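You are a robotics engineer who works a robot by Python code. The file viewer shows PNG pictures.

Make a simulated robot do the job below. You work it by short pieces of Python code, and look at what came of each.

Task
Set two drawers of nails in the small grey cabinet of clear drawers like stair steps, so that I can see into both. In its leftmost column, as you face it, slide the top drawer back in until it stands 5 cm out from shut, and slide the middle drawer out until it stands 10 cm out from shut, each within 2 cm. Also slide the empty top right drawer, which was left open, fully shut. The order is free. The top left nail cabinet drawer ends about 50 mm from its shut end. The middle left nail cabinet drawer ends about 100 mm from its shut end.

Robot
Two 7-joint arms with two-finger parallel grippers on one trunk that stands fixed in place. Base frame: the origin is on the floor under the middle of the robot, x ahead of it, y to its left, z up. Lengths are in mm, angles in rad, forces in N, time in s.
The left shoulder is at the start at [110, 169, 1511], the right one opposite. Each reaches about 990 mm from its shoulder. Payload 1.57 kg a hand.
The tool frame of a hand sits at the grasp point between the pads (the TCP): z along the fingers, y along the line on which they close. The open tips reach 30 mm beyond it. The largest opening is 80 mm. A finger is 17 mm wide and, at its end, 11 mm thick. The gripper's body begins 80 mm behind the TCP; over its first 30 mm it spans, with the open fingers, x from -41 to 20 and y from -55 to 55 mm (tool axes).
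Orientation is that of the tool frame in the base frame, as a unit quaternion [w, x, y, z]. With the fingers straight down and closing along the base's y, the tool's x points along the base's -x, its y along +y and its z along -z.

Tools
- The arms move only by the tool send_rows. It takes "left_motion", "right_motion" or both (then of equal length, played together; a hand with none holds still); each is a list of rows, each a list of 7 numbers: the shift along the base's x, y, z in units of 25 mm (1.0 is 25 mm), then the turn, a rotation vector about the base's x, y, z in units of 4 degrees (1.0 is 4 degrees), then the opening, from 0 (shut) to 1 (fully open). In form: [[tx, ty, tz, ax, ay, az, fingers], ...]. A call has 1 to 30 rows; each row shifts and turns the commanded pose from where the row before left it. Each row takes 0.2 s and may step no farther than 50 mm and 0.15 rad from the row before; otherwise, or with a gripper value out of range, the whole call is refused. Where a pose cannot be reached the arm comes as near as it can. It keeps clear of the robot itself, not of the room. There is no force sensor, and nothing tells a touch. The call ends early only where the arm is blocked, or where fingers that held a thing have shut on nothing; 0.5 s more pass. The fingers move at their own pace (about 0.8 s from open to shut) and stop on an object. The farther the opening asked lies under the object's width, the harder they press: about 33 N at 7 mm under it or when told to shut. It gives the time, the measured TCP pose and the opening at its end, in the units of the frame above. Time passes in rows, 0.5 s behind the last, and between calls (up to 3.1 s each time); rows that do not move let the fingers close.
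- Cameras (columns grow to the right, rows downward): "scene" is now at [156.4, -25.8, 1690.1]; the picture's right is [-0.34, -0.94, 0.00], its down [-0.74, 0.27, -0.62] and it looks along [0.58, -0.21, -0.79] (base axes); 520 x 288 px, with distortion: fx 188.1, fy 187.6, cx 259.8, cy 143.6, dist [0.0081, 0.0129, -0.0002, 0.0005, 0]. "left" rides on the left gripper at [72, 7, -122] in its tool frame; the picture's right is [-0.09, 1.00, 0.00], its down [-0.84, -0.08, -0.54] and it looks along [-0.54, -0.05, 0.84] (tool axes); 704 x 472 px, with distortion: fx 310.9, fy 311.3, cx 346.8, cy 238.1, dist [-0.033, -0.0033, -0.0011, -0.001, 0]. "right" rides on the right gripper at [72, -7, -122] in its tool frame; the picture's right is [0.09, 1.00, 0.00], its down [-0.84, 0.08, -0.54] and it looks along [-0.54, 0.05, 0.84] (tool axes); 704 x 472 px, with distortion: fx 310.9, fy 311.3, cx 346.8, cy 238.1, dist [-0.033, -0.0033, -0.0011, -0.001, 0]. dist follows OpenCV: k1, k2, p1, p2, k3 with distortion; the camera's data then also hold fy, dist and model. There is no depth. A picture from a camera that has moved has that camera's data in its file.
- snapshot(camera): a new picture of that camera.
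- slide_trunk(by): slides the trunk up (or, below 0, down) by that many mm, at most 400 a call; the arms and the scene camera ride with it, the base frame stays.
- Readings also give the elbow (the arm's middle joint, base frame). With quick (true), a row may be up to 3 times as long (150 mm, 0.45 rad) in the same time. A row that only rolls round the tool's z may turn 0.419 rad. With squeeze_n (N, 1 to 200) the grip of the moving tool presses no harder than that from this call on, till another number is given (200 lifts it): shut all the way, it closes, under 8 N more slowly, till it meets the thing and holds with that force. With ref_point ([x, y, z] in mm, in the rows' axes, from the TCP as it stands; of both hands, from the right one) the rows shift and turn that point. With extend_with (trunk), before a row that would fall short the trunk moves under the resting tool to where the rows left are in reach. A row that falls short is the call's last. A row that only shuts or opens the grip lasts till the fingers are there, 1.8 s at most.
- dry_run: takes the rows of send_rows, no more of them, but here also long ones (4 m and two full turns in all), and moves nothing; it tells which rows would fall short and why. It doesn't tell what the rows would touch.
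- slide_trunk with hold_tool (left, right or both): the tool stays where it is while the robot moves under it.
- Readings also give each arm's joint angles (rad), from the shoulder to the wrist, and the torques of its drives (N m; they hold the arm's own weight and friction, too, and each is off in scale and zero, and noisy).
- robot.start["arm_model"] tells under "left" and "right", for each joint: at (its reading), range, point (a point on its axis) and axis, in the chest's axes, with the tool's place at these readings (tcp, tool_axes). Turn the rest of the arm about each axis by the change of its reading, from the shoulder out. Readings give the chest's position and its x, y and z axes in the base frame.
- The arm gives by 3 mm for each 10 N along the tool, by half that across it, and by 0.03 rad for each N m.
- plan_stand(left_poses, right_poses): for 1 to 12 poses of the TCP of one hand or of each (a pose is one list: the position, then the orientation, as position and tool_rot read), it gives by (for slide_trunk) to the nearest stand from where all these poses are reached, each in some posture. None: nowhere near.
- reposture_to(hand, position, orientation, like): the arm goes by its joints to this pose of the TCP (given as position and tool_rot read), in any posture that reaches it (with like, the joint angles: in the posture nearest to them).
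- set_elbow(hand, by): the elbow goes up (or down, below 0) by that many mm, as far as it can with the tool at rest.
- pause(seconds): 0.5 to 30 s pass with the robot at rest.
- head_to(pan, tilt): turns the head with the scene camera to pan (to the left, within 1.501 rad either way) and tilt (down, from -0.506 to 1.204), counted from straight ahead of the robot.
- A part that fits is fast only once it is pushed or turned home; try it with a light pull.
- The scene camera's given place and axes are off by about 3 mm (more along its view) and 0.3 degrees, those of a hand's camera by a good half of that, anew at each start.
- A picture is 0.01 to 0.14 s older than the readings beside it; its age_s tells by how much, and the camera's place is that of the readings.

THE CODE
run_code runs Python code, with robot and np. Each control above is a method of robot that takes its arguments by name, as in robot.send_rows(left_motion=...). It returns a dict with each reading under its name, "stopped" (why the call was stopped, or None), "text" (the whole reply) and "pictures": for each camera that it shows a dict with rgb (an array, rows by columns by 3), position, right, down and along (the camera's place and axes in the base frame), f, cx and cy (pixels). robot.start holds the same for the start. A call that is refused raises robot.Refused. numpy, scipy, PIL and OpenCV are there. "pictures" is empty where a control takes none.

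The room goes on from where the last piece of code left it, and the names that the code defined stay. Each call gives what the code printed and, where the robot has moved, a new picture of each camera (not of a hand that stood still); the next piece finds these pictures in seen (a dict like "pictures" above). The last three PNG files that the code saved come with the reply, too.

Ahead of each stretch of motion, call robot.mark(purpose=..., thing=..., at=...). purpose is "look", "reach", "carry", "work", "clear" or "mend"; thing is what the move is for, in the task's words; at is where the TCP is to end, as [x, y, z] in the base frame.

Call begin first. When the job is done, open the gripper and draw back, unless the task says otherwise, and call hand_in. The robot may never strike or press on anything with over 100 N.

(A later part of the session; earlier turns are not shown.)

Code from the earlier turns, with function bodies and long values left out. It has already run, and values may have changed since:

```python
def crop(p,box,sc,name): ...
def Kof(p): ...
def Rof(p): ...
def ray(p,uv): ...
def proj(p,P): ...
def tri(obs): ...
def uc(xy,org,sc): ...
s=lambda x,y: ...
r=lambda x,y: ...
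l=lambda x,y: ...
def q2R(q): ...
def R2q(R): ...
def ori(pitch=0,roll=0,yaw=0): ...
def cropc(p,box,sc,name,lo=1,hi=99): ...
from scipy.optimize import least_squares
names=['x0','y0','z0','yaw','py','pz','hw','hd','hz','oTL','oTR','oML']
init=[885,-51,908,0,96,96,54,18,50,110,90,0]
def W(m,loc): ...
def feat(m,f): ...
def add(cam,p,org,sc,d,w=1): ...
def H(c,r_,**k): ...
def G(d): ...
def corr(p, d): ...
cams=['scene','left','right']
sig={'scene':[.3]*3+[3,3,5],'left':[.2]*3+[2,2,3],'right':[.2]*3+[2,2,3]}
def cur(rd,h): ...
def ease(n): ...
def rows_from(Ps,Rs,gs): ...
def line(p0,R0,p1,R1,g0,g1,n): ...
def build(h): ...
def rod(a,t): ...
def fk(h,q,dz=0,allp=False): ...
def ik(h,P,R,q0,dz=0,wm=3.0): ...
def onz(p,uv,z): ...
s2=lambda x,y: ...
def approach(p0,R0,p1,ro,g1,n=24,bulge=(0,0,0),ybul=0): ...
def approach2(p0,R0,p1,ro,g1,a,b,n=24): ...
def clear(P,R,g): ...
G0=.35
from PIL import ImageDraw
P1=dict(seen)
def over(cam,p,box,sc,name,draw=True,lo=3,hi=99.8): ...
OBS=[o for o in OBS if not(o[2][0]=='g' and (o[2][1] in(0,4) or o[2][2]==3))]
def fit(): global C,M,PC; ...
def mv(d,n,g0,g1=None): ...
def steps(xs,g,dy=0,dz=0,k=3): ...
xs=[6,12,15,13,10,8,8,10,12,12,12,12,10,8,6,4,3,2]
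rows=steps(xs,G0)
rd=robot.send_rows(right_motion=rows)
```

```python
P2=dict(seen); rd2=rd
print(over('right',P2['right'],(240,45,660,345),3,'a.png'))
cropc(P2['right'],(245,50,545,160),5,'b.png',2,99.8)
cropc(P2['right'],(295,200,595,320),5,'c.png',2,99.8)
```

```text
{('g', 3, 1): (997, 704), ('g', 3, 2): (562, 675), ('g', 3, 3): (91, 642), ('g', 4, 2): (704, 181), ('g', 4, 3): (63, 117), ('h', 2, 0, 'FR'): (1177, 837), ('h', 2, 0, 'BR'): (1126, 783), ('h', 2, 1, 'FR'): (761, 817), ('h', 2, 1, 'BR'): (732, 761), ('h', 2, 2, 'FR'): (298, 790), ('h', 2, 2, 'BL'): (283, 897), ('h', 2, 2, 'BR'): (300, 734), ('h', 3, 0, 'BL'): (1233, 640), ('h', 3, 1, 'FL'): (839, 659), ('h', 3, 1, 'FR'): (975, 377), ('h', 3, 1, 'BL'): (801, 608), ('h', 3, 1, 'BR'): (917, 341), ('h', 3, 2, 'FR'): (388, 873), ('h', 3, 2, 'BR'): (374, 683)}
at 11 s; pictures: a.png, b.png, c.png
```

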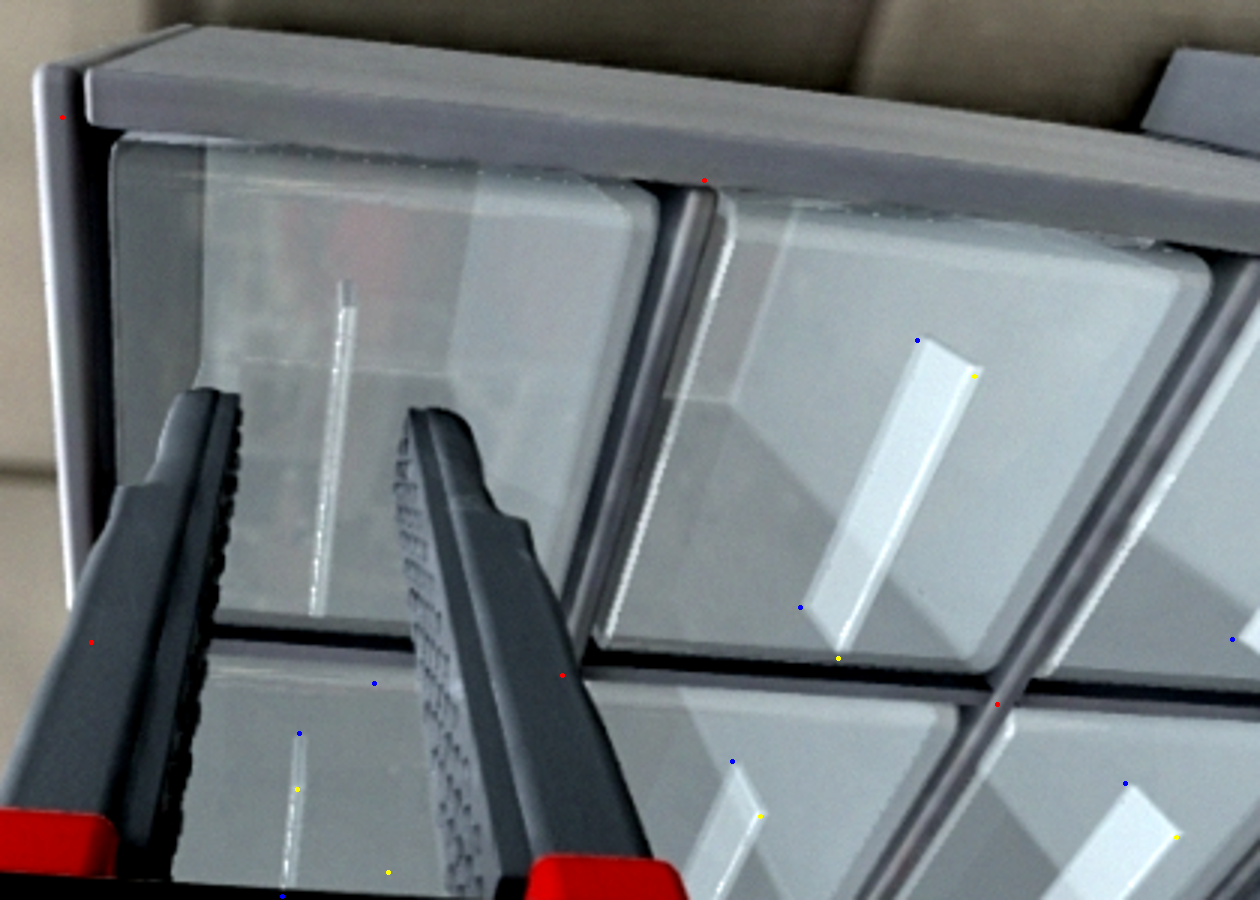

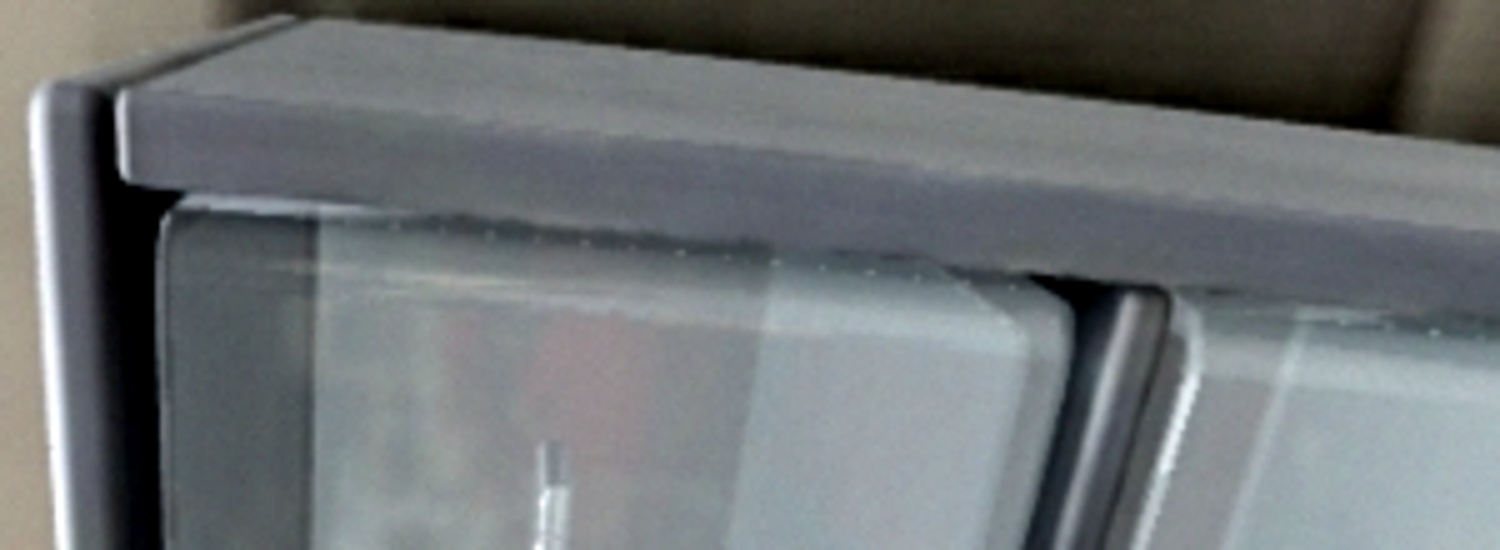

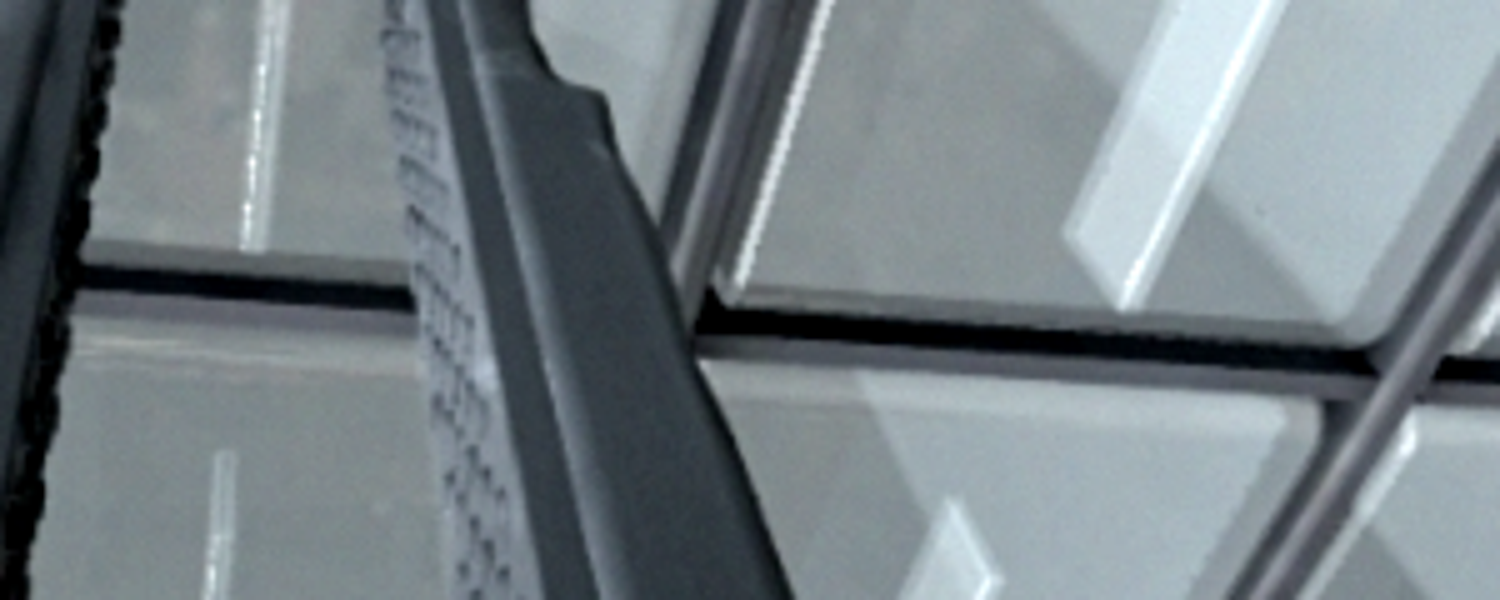

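```python
def H2(c,r_,nm,**k): return {('h',c,r_,a,nm):b for a,b in k.items()}
names+=['oTR2','gx'];init+=[0,0]
_feat=feat
def feat(m,f):
    if f[0]=='g': return W(m,[m.get('gx',0),(2-f[1])*m['py'],f[2]*m['pz']])
    return _feat(m,f)
add('right',P2['right'],(240,45),3,{**H(3,1,FR=(984,370),BR=(926,336),FL=(842,652),BL=(803,607)),**H(2,1,FR=(768,812),BR=(737,762)),**H(2,0,FR=(1184,834),BR=(1133,785)),**H(2,2,BR=(300,735),FR=(296,790)),**H2(3,2,'oTR2',BR=(346,281),FR=(346,307),FL=(317,616))})
fit()
g=P2['right']['rgb'].astype(float).mean(2)
for u0,u1 in((318,330),(345,357),(362,374),(445,457),(470,482),(510,522)):
    out=[]
    for u in range(u0,u1):
        v0=int(255+(u-318)*0.075); pr_=g[v0-7:v0+8,u]; k=pr_.argmin(); half=(pr_[:2].mean()+pr_[k])/2
        j=np.where(pr_[:k+1]>half)[0].max(); v=v0-7+j+(pr_[j]-half)/(pr_[j]-pr_[j+1])
        o,d=ray(corr(P2['right'],C['right']),(u,v)); out.append(o+d*(M['x0']-o[0])/d[0])
    print(u0,np.mean(out,0).round(2))
```

```text
{'x0': (886.578, 1.064), 'y0': (-49.931, 1.02), 'z0': (902.97, 1.177), 'yaw': (0.0, 0.002), 'py': (96.733, 0.29), 'pz': (97.094, 0.323), 'hw': (54.742, 0.212), 'hd': (15.485, 0.191), 'hz': (54.489, 0.313), 'oTL': (119.958, 0.904), 'oTR': (100.03, 0.881), 'oML': (0.306, 0.513), 'oTR2': (-0.558, 0.616), 'gx': (4.251, 0.35)}
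{'scene': [0.16, 0.07, 0.02, -0.43, 1.03, -0.91], 'left': [0.08, -0.02, 0.05, -0.44, 0.33, -3.15], 'right': [0.16, 0.1, -0.05, 0.73, 1.82, 4.02]}
[[ 0.09  0.1  -0.07 -0.16 -0.05  0.49]
 [ 0.03  0.    0.02 -0.22  0.22 -0.77]
 [ 0.07  0.03  0.01 -0.05  0.11 -0.04]
 [ 0.04 -0.02  0.03  0.11 -0.13  0.42]
 [ 0.02  0.    0.07  0.24  0.19 -0.64]
 [ 0.05 -0.01 -0.05  0.1   0.32  0.6 ]]
rms 0.4484015873018366
left ('g', 3, 0) [ 2.  -0.5]
left ('g', 1, 0) [0.5 2.1]
left ('g', 1, 1) [0.7 2.3]
TL face [ 766.6   95.2 1151.6]
ML face [ 886.3   95.2 1054.6]
TR face [ 786.6 -195.  1151.6]
MR face [ 886.6 -195.  1054.6]
318 [ 886.58 -154.46 1163.49]
345 [ 886.58 -154.59 1147.43]
362 [ 886.58 -154.56 1137.23]
445 [ 886.58 -154.63 1086.41]
470 [ 886.58 -154.67 1070.67]
510 [ 886.58 -154.85 1045.  ]
at 11 s; pictures: none, as the robot has not moved
```

```python
robot.mark(purpose="clear",thing="top right drawer",at=[748,-195,1152])
rd=robot.send_rows(right_motion=mv([-110,0,0],7,G0)); print(rd['stopped'],rd['right_position'])
xs=[6,12,15,13,9,6,7,9,10,10,10,9,7,5,3,1]; print(sum(xs))
rows=steps(xs,G0,dy=1,dz=-2)
print(robot.dry_run(left_motion=rows)['text'])
robot.mark(purpose="work",thing="top left drawer: push it in to 50 mm from shut",at=[807,95,1152])
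rd=robot.send_rows(left_motion=rows); print(rd['text'])
```

```text
None [747.2, -195.1, 1153.9]
132
every row is in reach
t: 17.2
left_position: [805.9, 94.7, 1151.6]
left_tool_rot: [0.501, 0.5, 0.501, 0.498]
left_opening: 28.7
left_joint angles: [0.288, 0.143, -0.377, 0.311, -0.346, -0.063, -1.902]
left_joint torques: [1.66, 11.63, -5.13, 3.82, 0.01, 0.65, 0.01]
left_elbow: [364.4, 85.8, 1125.7]
right_position: [747.0, -194.7, 1154.3]
right_tool_rot: [0.499, -0.499, 0.502, -0.5]
right_opening: 26.9
right_joint angles: [0.288, 0.077, -0.253, 0.438, 0.281, -0.178, -2.311]
right_joint torques: [-0.22, 10.63, -3.02, 4.66, 0.54, 0.52, -0.04]
right_elbow: [322.3, -131.8, 1090.7]
left joints allow a turn about the tool's z of: [3.142, -6.283]
trunk travel left (down, up): [-825.0, 65.0]
chest position: [3.9, -0.0, 1425.4]
chest axes: [[1.0, 0.0, -0.0026], [0.0, 1.0, 0.0002], [0.0026, -0.0002, 1.0]]
head pan, tilt: [-0.349, 0.901]
at 17 s; pictures: scene, right, left
```

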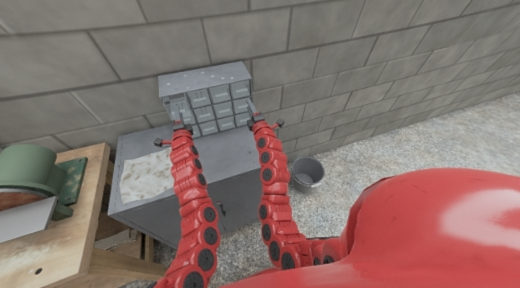

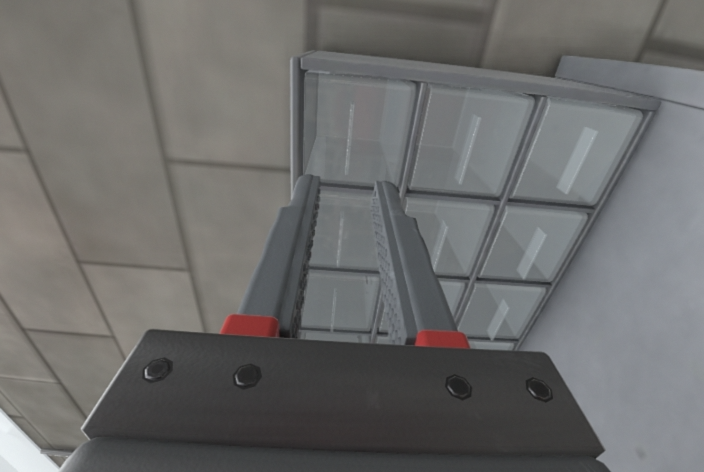

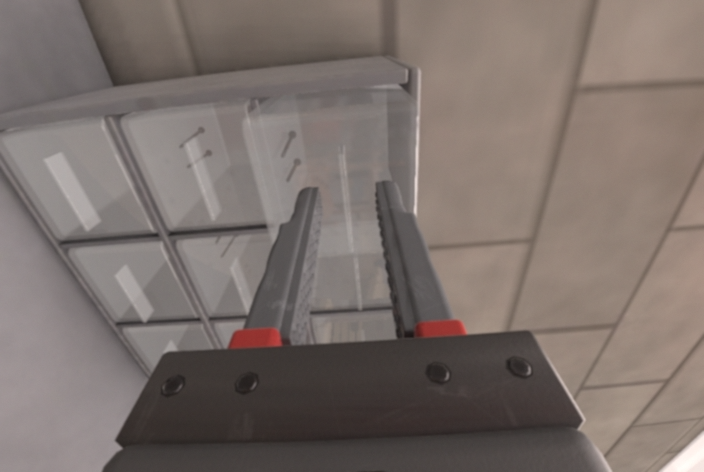

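```python
P3=dict(seen); rd3=rd
Msave=dict(M); M['oTL']=50; M['oTR']=0
print(over('left',P3['left'],(30,50,430,340),3,'a.png')); M=Msave
cropc(P3['left'],(280,130,420,270),7,'b.png',10,99.9)
for dzz in (-97,0):
    rows=[list(np.array(d)/25)+[0,0,0,G0] for d in ([-35,0,0],[0,0,dzz],[40,0,0],[42,0,0],[-50,0,0],[-50,0,0],[-80,0,0])]
    print(dzz,robot.dry_run(left_motion=rows)['text'])
q=np.array(rd['left_joint angles']); print(fk('left',q)[0])
for P in ([772,95,1152],[772,95,1055],[854,95,1055],[754,95,1055],[674,95,1055]):
    q,e=ik('left',np.array(P),ori(0,90),q,0,wm=.3); print(P,q.round(2),round(e,1))
```

```text
{('g', 0, 1): (237, 181), ('g', 0, 2): (672, 130), ('g', 0, 3): (1141, 83), ('g', 1, 0): (88, 581), ('g', 1, 1): (411, 556), ('g', 1, 2): (763, 529), ('g', 1, 3): (1135, 500), ('g', 2, 0): (255, 820), ('g', 2, 1): (530, 806), ('g', 2, 2): (824, 789), ('g', 2, 3): (1129, 770), ('h', 0, 0, 'FL'): (47, 324), ('h', 0, 0, 'FR'): (176, 540), ('h', 0, 0, 'BL'): (100, 302), ('h', 0, 0, 'BR'): (217, 509), ('h', 0, 1, 'FL'): (469, 277), ('h', 0, 1, 'FR'): (553, 510), ('h', 0, 1, 'BL'): (500, 257), ('h', 0, 1, 'BR'): (575, 479), ('h', 0, 2, 'FL'): (937, 310), ('h', 0, 2, 'FR'): (966, 602), ('h', 0, 2, 'BL'): (939, 281), ('h', 0, 2, 'BR'): (966, 557), ('h', 1, 0, 'FL'): (258, 673), ('h', 1, 0, 'FR'): (347, 814), ('h', 1, 0, 'BL'): (291, 638), ('h', 1, 0, 'BR'): (373, 776), ('h', 1, 1, 'FL'): (605, 649), ('h', 1, 1, 'FR'): (660, 797), ('h', 1, 1, 'BL'): (623, 614), ('h', 1, 1, 'BR'): (673, 759), ('h', 1, 2, 'FL'): (978, 623), ('h', 1, 2, 'FR'): (992, 777), ('h', 1, 2, 'BL'): (977, 589), ('h', 1, 2, 'BR'): (990, 739), ('h', 2, 0, 'BL'): (426, 864), ('h', 2, 1, 'BL'): (706, 851), ('h', 2, 2, 'BL'): (999, 834)}
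-97 every row is in reach
0 every row is in reach
[ 802.35570926   95.36263494 1158.02826811]
[772, 95, 1152] [ 0.09  0.12 -0.27  0.38 -0.32 -0.1  -1.76] 0.0
[772, 95, 1055] [ 0.29  0.11 -0.3   0.26 -0.48  0.04 -1.66] 0.0
[854, 95, 1055] [ 0.15  0.28 -0.17  0.08  0.26  0.15 -2.04] 0.0
[754, 95, 1055] [ 0.4   0.07 -0.37  0.27 -1.2   0.05 -1.11] 0.0
[674, 95, 1055] [ 0.21 -0.02 -0.36  0.39 -2.05  0.07 -0.25] 0.0
at 17 s; pictures: scene, a.png, b.png
```

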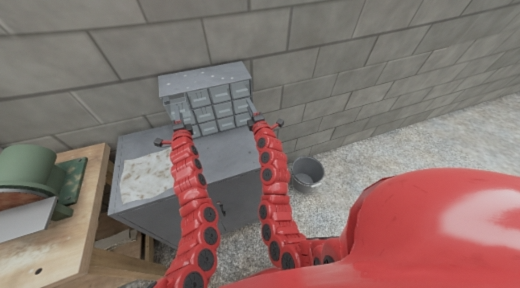

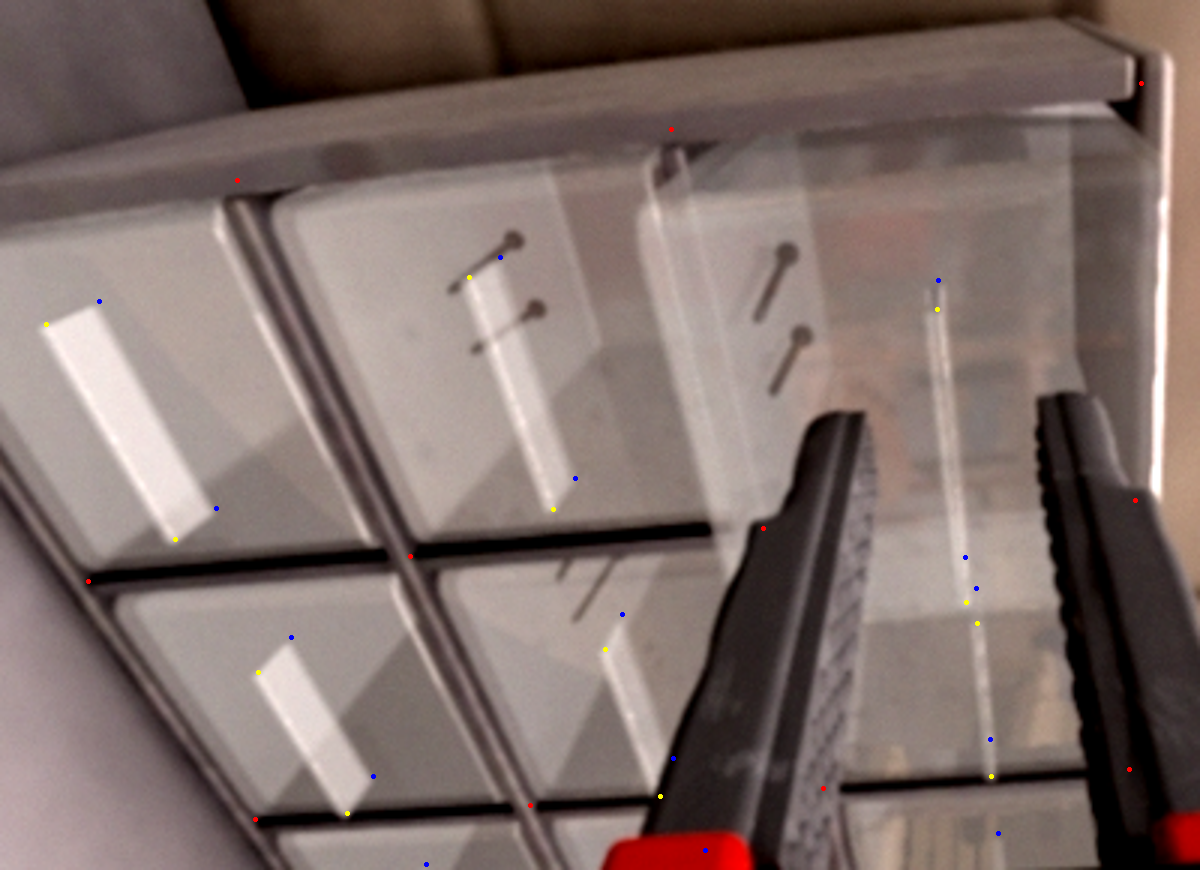

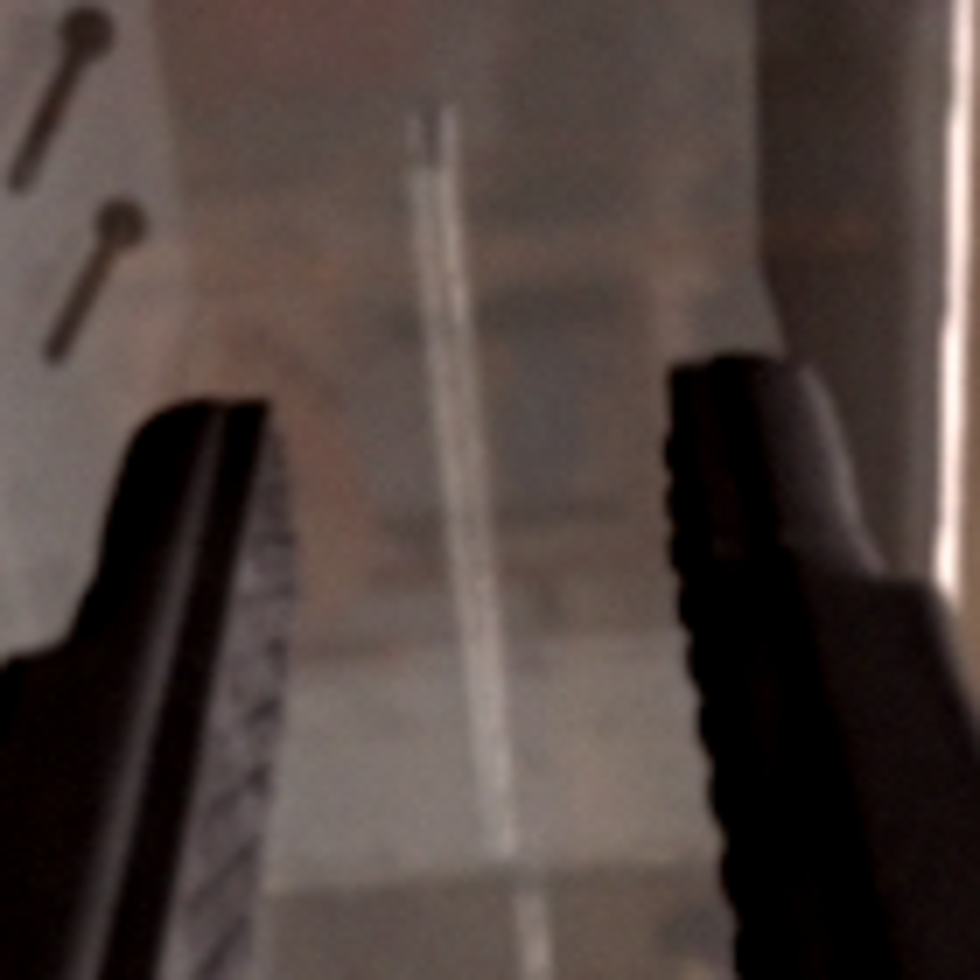

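```python
robot.mark(purpose="clear",thing="top left drawer",at=[766,95,1152])
rd=robot.send_rows(left_motion=mv([-40,0,0],4,G0)); print(rd['stopped'],rd['left_position'])
assert rd['stopped'] is None and rd['left_position'][0]<772
robot.mark(purpose="reach",thing="tab of the middle left drawer",at=[766,95,1053])
rd=robot.slide_trunk(by=-98); print(rd['text'])
```

```text
None [765.5, 94.8, 1152.5]
t: 20.3
left_position: [765.1, 95.4, 1054.2]
left_tool_rot: [0.501, 0.5, 0.501, 0.498]
left_opening: 28.5
left_joint angles: [0.155, 0.099, -0.339, 0.386, -0.199, -0.101, -2.023]
left_joint torques: [0.95, 11.11, -3.59, 4.16, 0.13, 0.94, -0.02]
left_elbow: [328.2, 70.8, 1009.4]
right_position: [745.2, -194.8, 1057.5]
right_tool_rot: [0.499, -0.499, 0.502, -0.5]
right_opening: 26.9
right_joint angles: [0.295, 0.077, -0.262, 0.436, 0.281, -0.178, -2.33]
right_joint torques: [-0.13, 10.54, -3.11, 4.72, 0.63, 0.55, -0.05]
right_elbow: [321.4, -132.3, 996.1]
trunk travel left (down, up): [-727.0, 163.0]
chest position: [3.3, -0.2, 1327.7]
chest axes: [[1.0, 0.0, -0.0026], [0.0, 1.0, 0.0002], [0.0026, -0.0002, 1.0]]
head pan, tilt: [-0.349, 0.901]
at 20 s; pictures: scene, right, left
```

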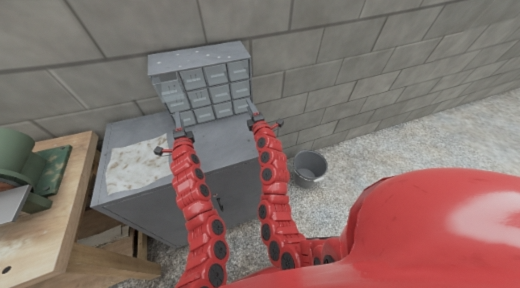

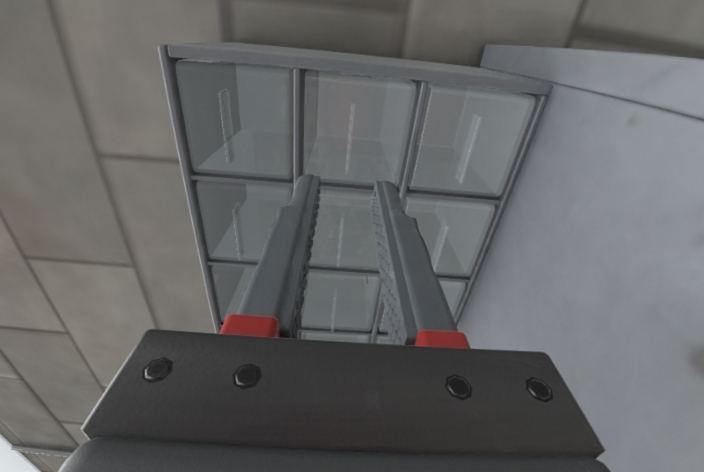

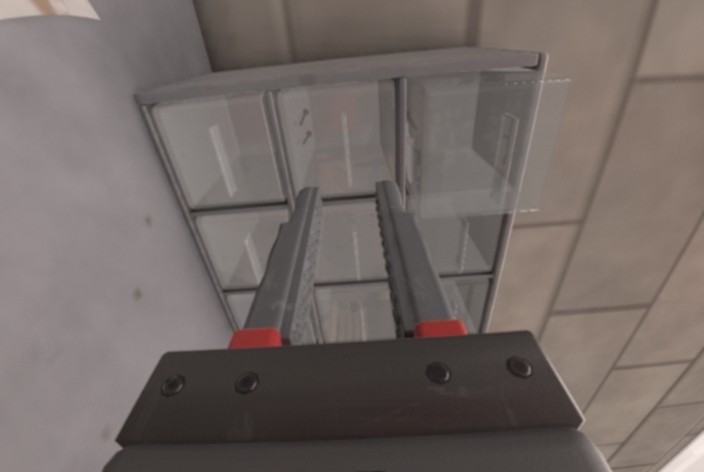

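```python
P4=dict(seen)
robot.mark(purpose="reach",thing="tab of the middle left drawer",at=[854,95,1054])
rd=robot.send_rows(left_motion=mv([89,0,0],8,G0)); print(rd['text'])
pc=rd['pictures'].get('left') or robot.snapshot(camera='left')['pictures']['left']
cropc(pc,(280,130,420,270),7,'b.png',10,99.9)
```

```text
t: 23.0
left_position: [854.0, 94.1, 1053.5]
left_tool_rot: [0.501, 0.5, 0.501, 0.498]
left_opening: 28.5
left_joint angles: [0.101, 0.227, -0.19, 0.248, -0.955, -0.056, -0.916]
left_joint torques: [1.7, 14.36, -2.35, 4.84, -0.06, 0.82, -0.04]
left_elbow: [410.7, 110.8, 1034.8]
right_position: [745.4, -194.9, 1054.0]
right_tool_rot: [0.499, -0.499, 0.502, -0.5]
right_opening: 26.9
right_joint angles: [0.297, 0.075, -0.262, 0.436, 0.286, -0.178, -2.334]
right_joint torques: [-0.45, 11.22, -3.53, 4.71, 0.47, 0.47, -0.03]
right_elbow: [319.7, -134.6, 994.9]
left joints allow a turn about the tool's z of: [4.363, -3.84]
trunk travel left (down, up): [-727.0, 163.0]
chest position: [3.7, -0.2, 1327.5]
chest axes: [[1.0, -0.0001, -0.0028], [0.0001, 1.0, 0.0002], [0.0028, -0.0002, 1.0]]
head pan, tilt: [-0.349, 0.901]
at 23 s; pictures: scene, left, b.png
```

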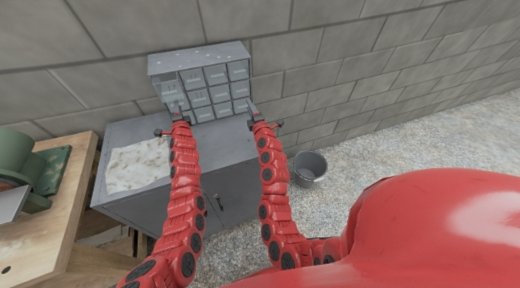

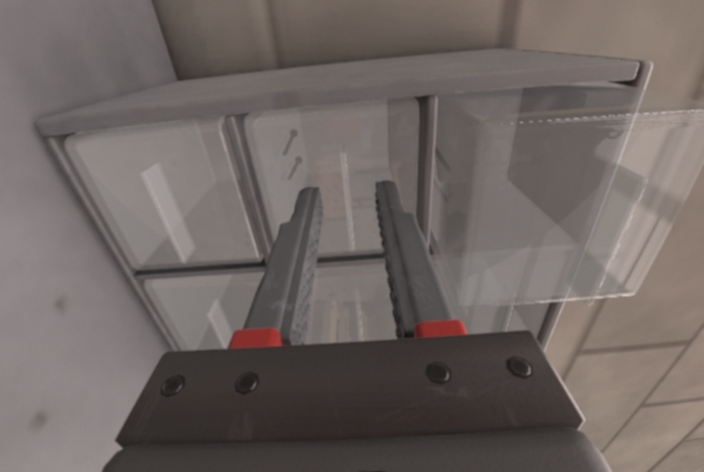

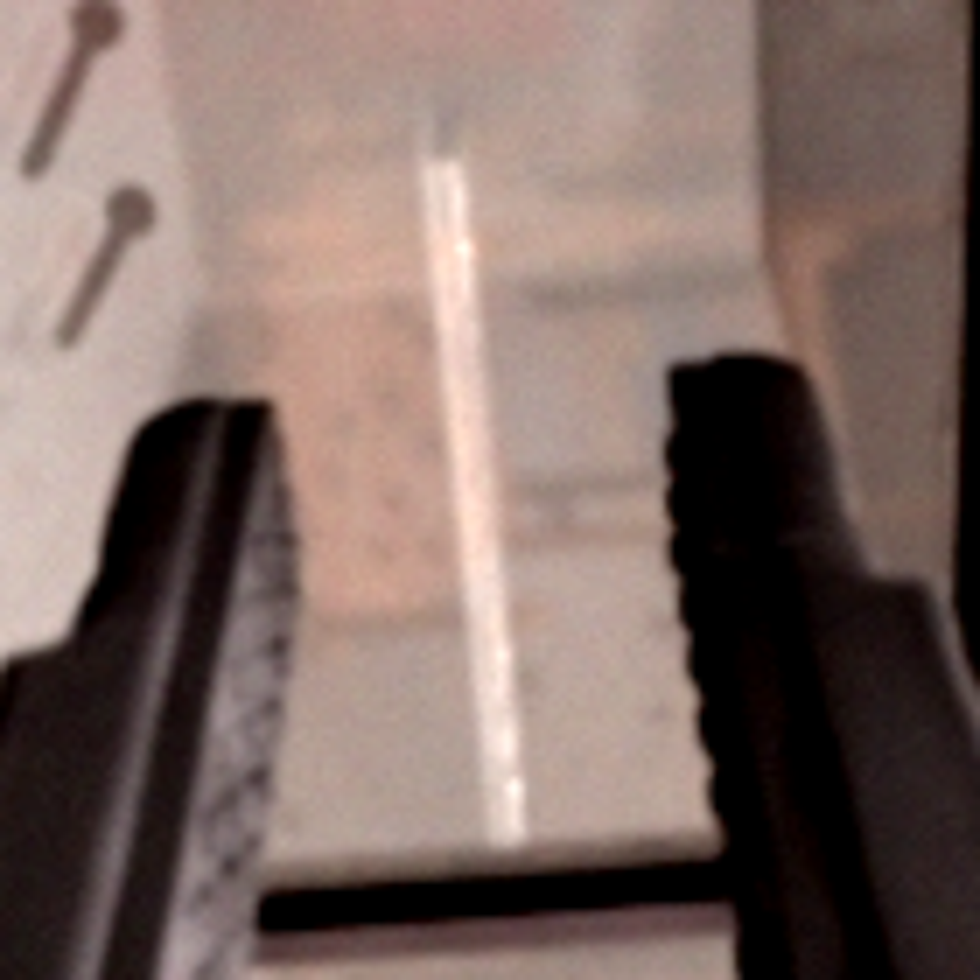

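```python
P5=dict(seen)
robot.mark(purpose="work",thing="middle left drawer: pinch its tab and pull it out to 100 mm from shut",at=[754,95,1054])
rd=robot.send_rows(left_motion=[[0,0,0,0,0,0,0]],squeeze_n=22); print(rd['stopped'],rd['left_position'],rd['left_opening'])
rows=mv([-100,0,0],13,0)
dr=robot.dry_run(left_motion=rows)['text']; print(dr)
if rd['stopped'] is None and 0.6<rd['left_opening']<5 and 'every row' in dr:
    rd=robot.send_rows(left_motion=rows); print(rd['text'])
```

```text
None [854.2, 94.7, 1054.3] 2.7
every row is in reach
t: 29.1
left_position: [753.8, 94.7, 1054.8]
left_tool_rot: [0.498, 0.502, 0.502, 0.498]
left_opening: 2.7
left_joint angles: [-0.161, 0.103, -0.044, 0.426, -0.424, -0.157, -1.272]
left_joint torques: [3.25, 22.38, 2.2, 17.23, -0.68, 5.17, -0.06]
left_elbow: [321.3, 116.4, 982.8]
right_position: [745.6, -194.9, 1053.5]
right_tool_rot: [0.498, -0.499, 0.503, -0.5]
right_opening: 26.9
right_joint angles: [0.295, 0.075, -0.264, 0.436, 0.284, -0.178, -2.334]
right_joint torques: [-0.15, 10.8, -3.65, 4.23, 0.42, 0.69, 0.01]
right_elbow: [320.1, -132.7, 997.9]
left joints allow a turn about the tool's z of: [2.967, -6.109]
trunk travel left (down, up): [-727.0, 163.0]
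chest position: [4.7, -0.8, 1327.1]
chest axes: [[1.0, 0.0, -0.0033], [0.0, 1.0, 0.0006], [0.0033, -0.0006, 1.0]]
head pan, tilt: [-0.349, 0.901]
at 29 s; pictures: scene, left
```

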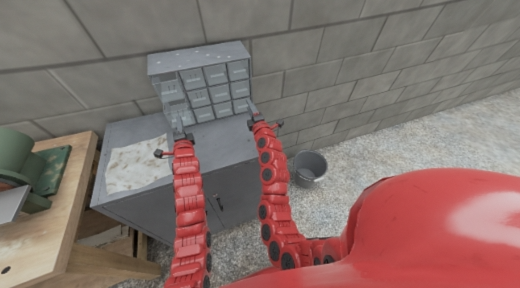

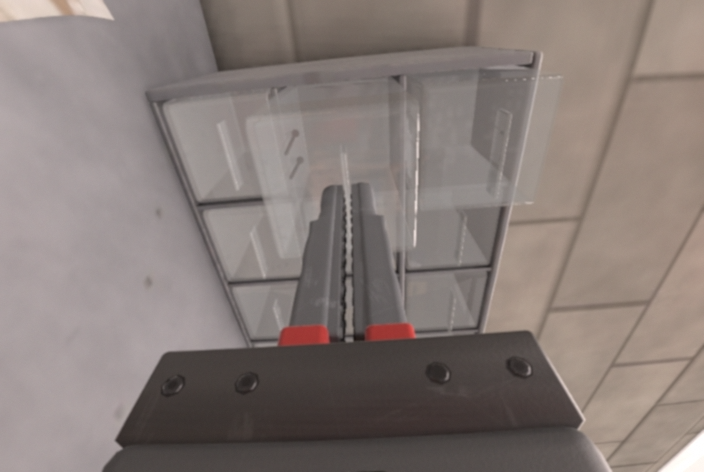

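```python
P6=dict(seen)
Msave=dict(M); M['oTL']=50; M['oTR']=0; M['oML']=100
print(over('left',P6['left'],(140,40,580,320),3,'a.png')); M=Msave
```

```text
{('g', 0, 0): (43, 175), ('g', 0, 1): (401, 134), ('g', 0, 2): (781, 97), ('g', 0, 3): (1170, 65), ('g', 1, 0): (167, 500), ('g', 1, 1): (467, 475), ('g', 1, 2): (781, 451), ('g', 1, 3): (1102, 426), ('g', 2, 0): (258, 730), ('g', 2, 1): (514, 714), ('g', 2, 2): (780, 697), ('g', 2, 3): (1051, 679), ('h', 0, 0, 'FL'): (238, 252), ('h', 0, 0, 'FR'): (296, 451), ('h', 0, 0, 'BL'): (258, 239), ('h', 0, 0, 'BR'): (312, 429), ('h', 0, 1, 'FL'): (612, 343), ('h', 0, 1, 'FR'): (640, 630), ('h', 0, 1, 'BL'): (614, 314), ('h', 0, 1, 'BR'): (639, 585), ('h', 0, 2, 'FL'): (1104, 224), ('h', 0, 2, 'FR'): (1061, 474), ('h', 0, 2, 'BL'): (1073, 208), ('h', 0, 2, 'BR'): (1036, 446), ('h', 1, 0, 'FL'): (334, 576), ('h', 1, 0, 'FR'): (375, 713), ('h', 1, 0, 'BL'): (347, 551), ('h', 1, 0, 'BR'): (385, 684), ('h', 1, 1, 'FL'): (648, 553), ('h', 1, 1, 'FR'): (660, 694), ('h', 1, 1, 'BL'): (647, 528), ('h', 1, 1, 'BR'): (659, 666), ('h', 1, 2, 'FL'): (973, 529), ('h', 1, 2, 'FR'): (954, 675), ('h', 1, 2, 'BL'): (958, 505), ('h', 1, 2, 'BR'): (941, 647), ('h', 2, 0, 'FL'): (402, 801), ('h', 2, 0, 'BL'): (410, 771), ('h', 2, 1, 'FL'): (668, 786), ('h', 2, 1, 'BL'): (667, 756), ('h', 2, 2, 'FL'): (941, 768), ('h', 2, 2, 'BL'): (930, 739)}
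at 29 s; pictures: a.png
```

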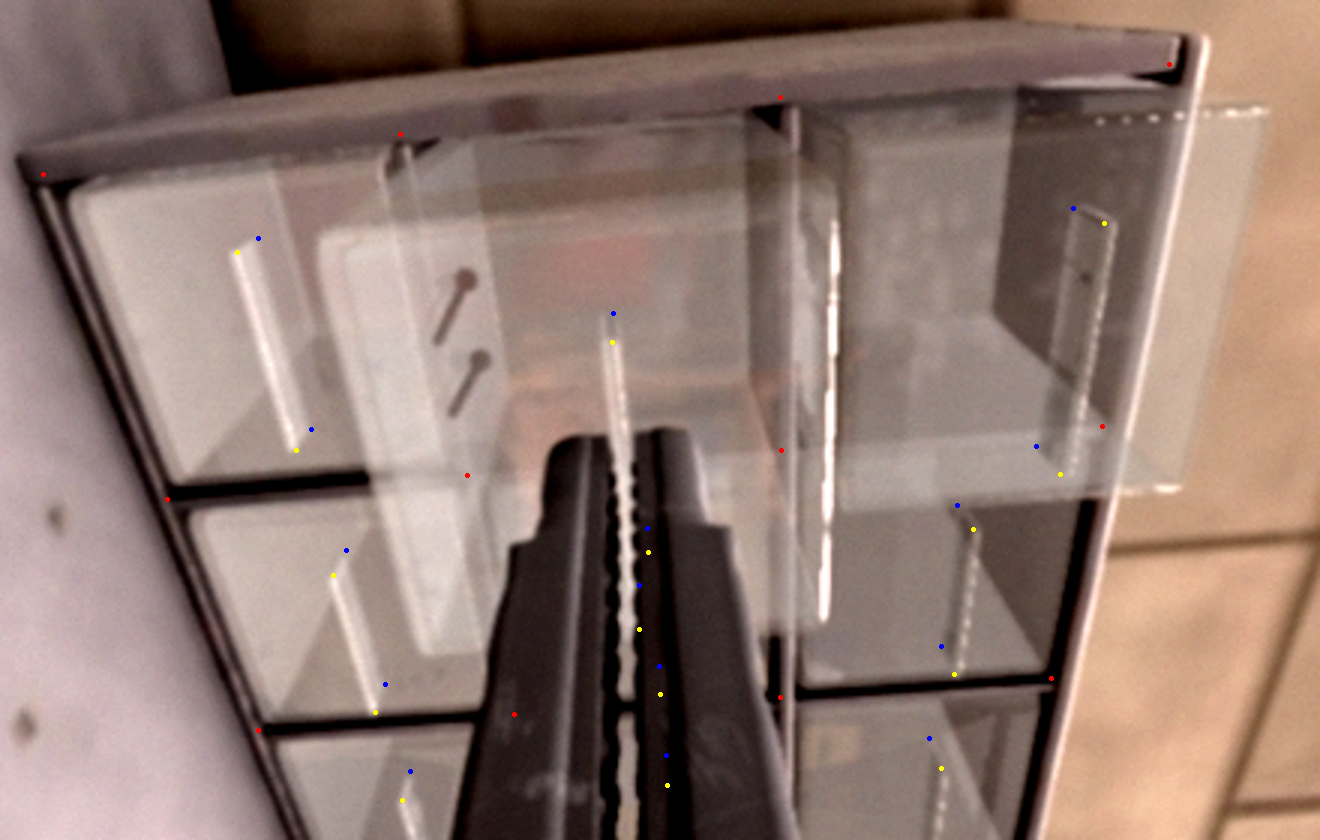

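```python
rows=[[0,0,0,0,0,0,.4]]+mv([-85,0,0],7,.4,.6)
dr=robot.dry_run(left_motion=rows)['text']; print(dr); assert 'every row' in dr
robot.mark(purpose="clear",thing="middle left drawer",at=[669,95,1054])
rd=robot.send_rows(left_motion=rows); print(rd['text'])
```

```text
every row is in reach
t: 32.4
left_position: [668.4, 95.4, 1053.4]
left_tool_rot: [0.502, 0.5, 0.5, 0.498]
left_opening: 47.6
left_joint angles: [-0.232, 0.009, -0.037, 0.525, -0.433, -0.192, -1.274]
left_joint torques: [1.51, 8.58, 0.61, 4.03, -0.18, 0.83, -0.02]
left_elbow: [249.4, 126.6, 966.3]
right_position: [745.1, -194.4, 1054.0]
right_tool_rot: [0.5, -0.5, 0.5, -0.5]
right_opening: 26.9
right_joint angles: [0.297, 0.077, -0.262, 0.436, 0.284, -0.178, -2.332]
right_joint torques: [-0.6, 10.61, -3.35, 4.39, 0.56, 0.54, -0.04]
right_elbow: [319.0, -132.4, 995.2]
left joints allow a turn about the tool's z of: [2.967, -6.109]
trunk travel left (down, up): [-727.0, 163.0]
chest position: [3.8, -0.7, 1327.1]
chest axes: [[1.0, 0.0, -0.0022], [0.0, 1.0, 0.0001], [0.0022, -0.0001, 1.0]]
head pan, tilt: [-0.349, 0.901]
at 32 s; pictures: scene, left
```

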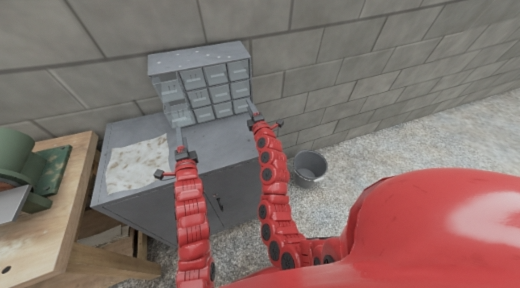

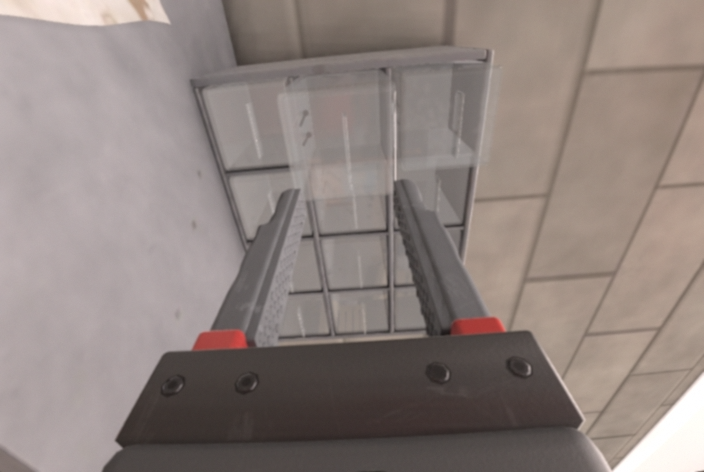

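```python
F={c:robot.snapshot(camera=c)['pictures'][c] for c in cams}
M=dict(M); M['oTL']=50; M['oTR']=0; M['oML']=100
over('left',F['left'],(185,40,515,260),4,'a.png')
over('right',F['right'],(150,35,560,300),3,'b.png')
crop(F['scene'],(135,30,275,140),8,'c.png')
```

```text
at 32 s; pictures: a.png, b.png, c.png
```

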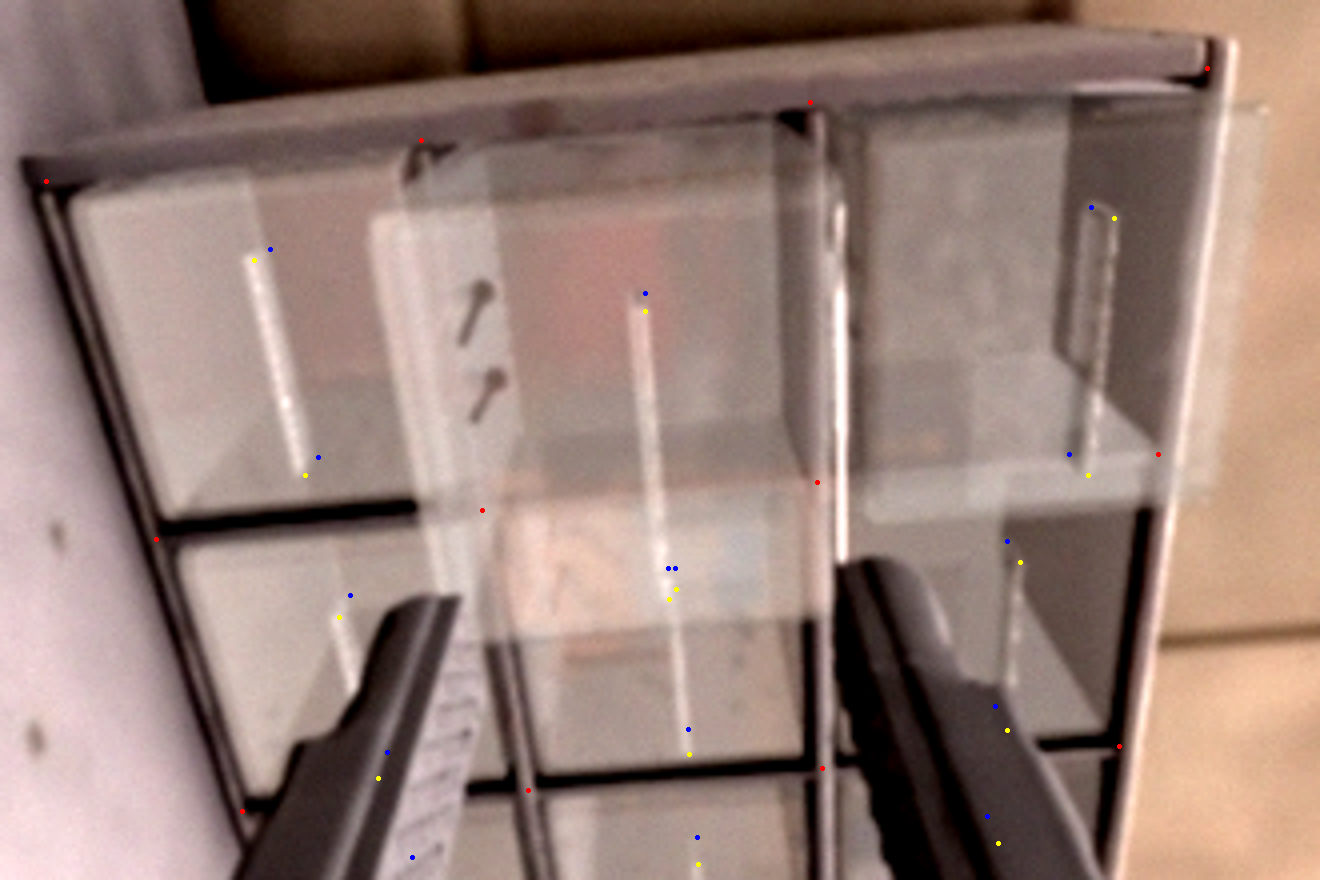

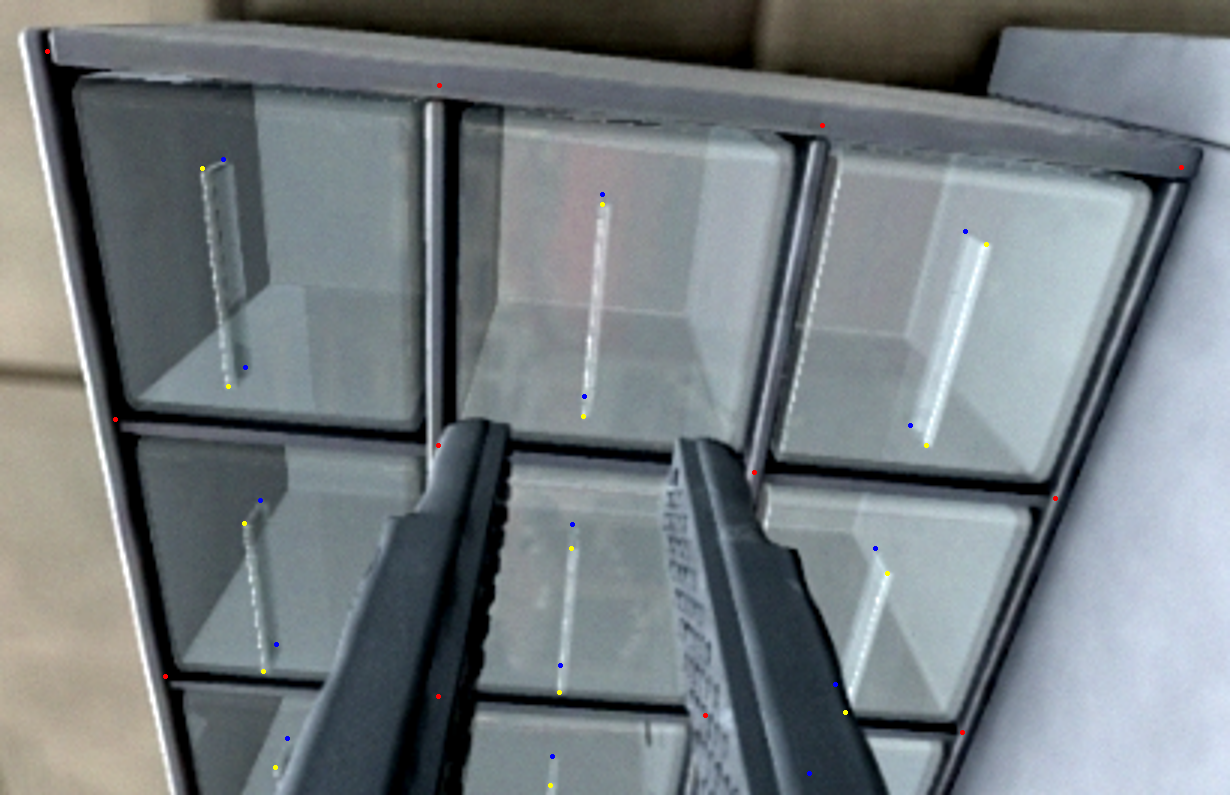

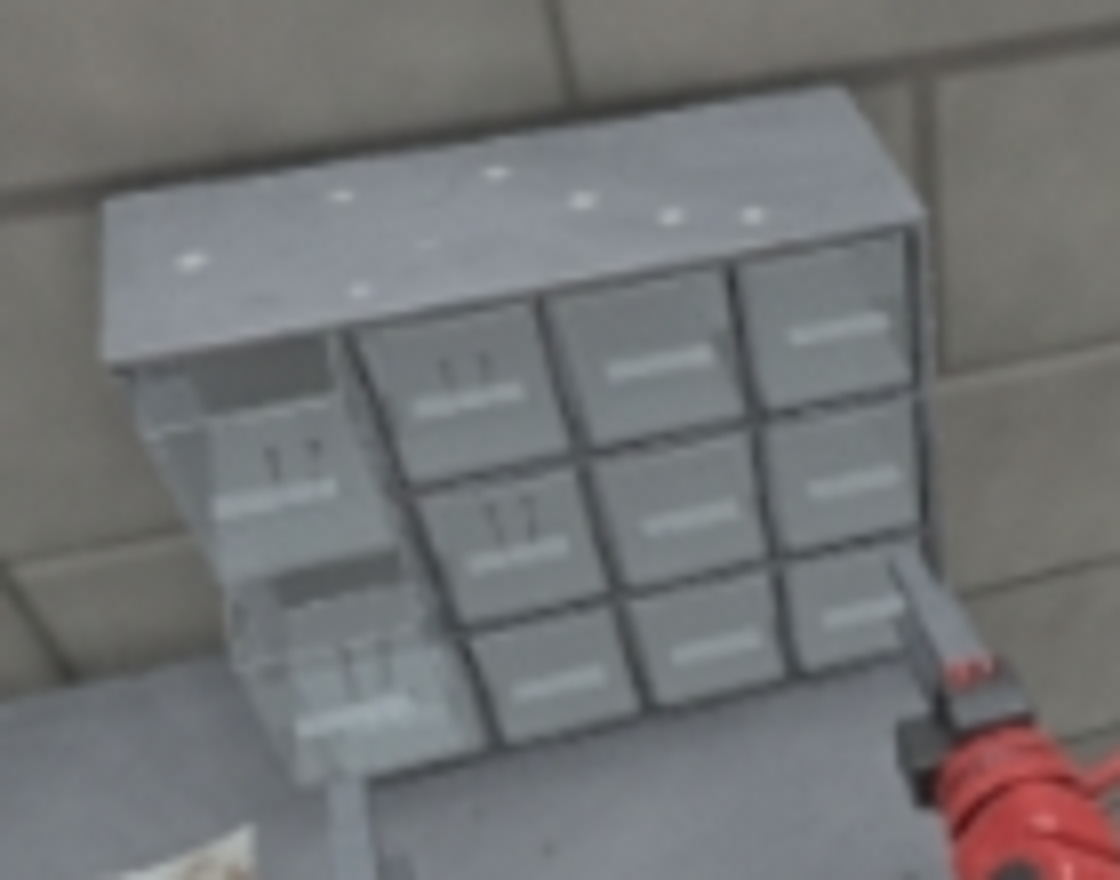

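Request:
hand_in()

```text
Handed in.
```

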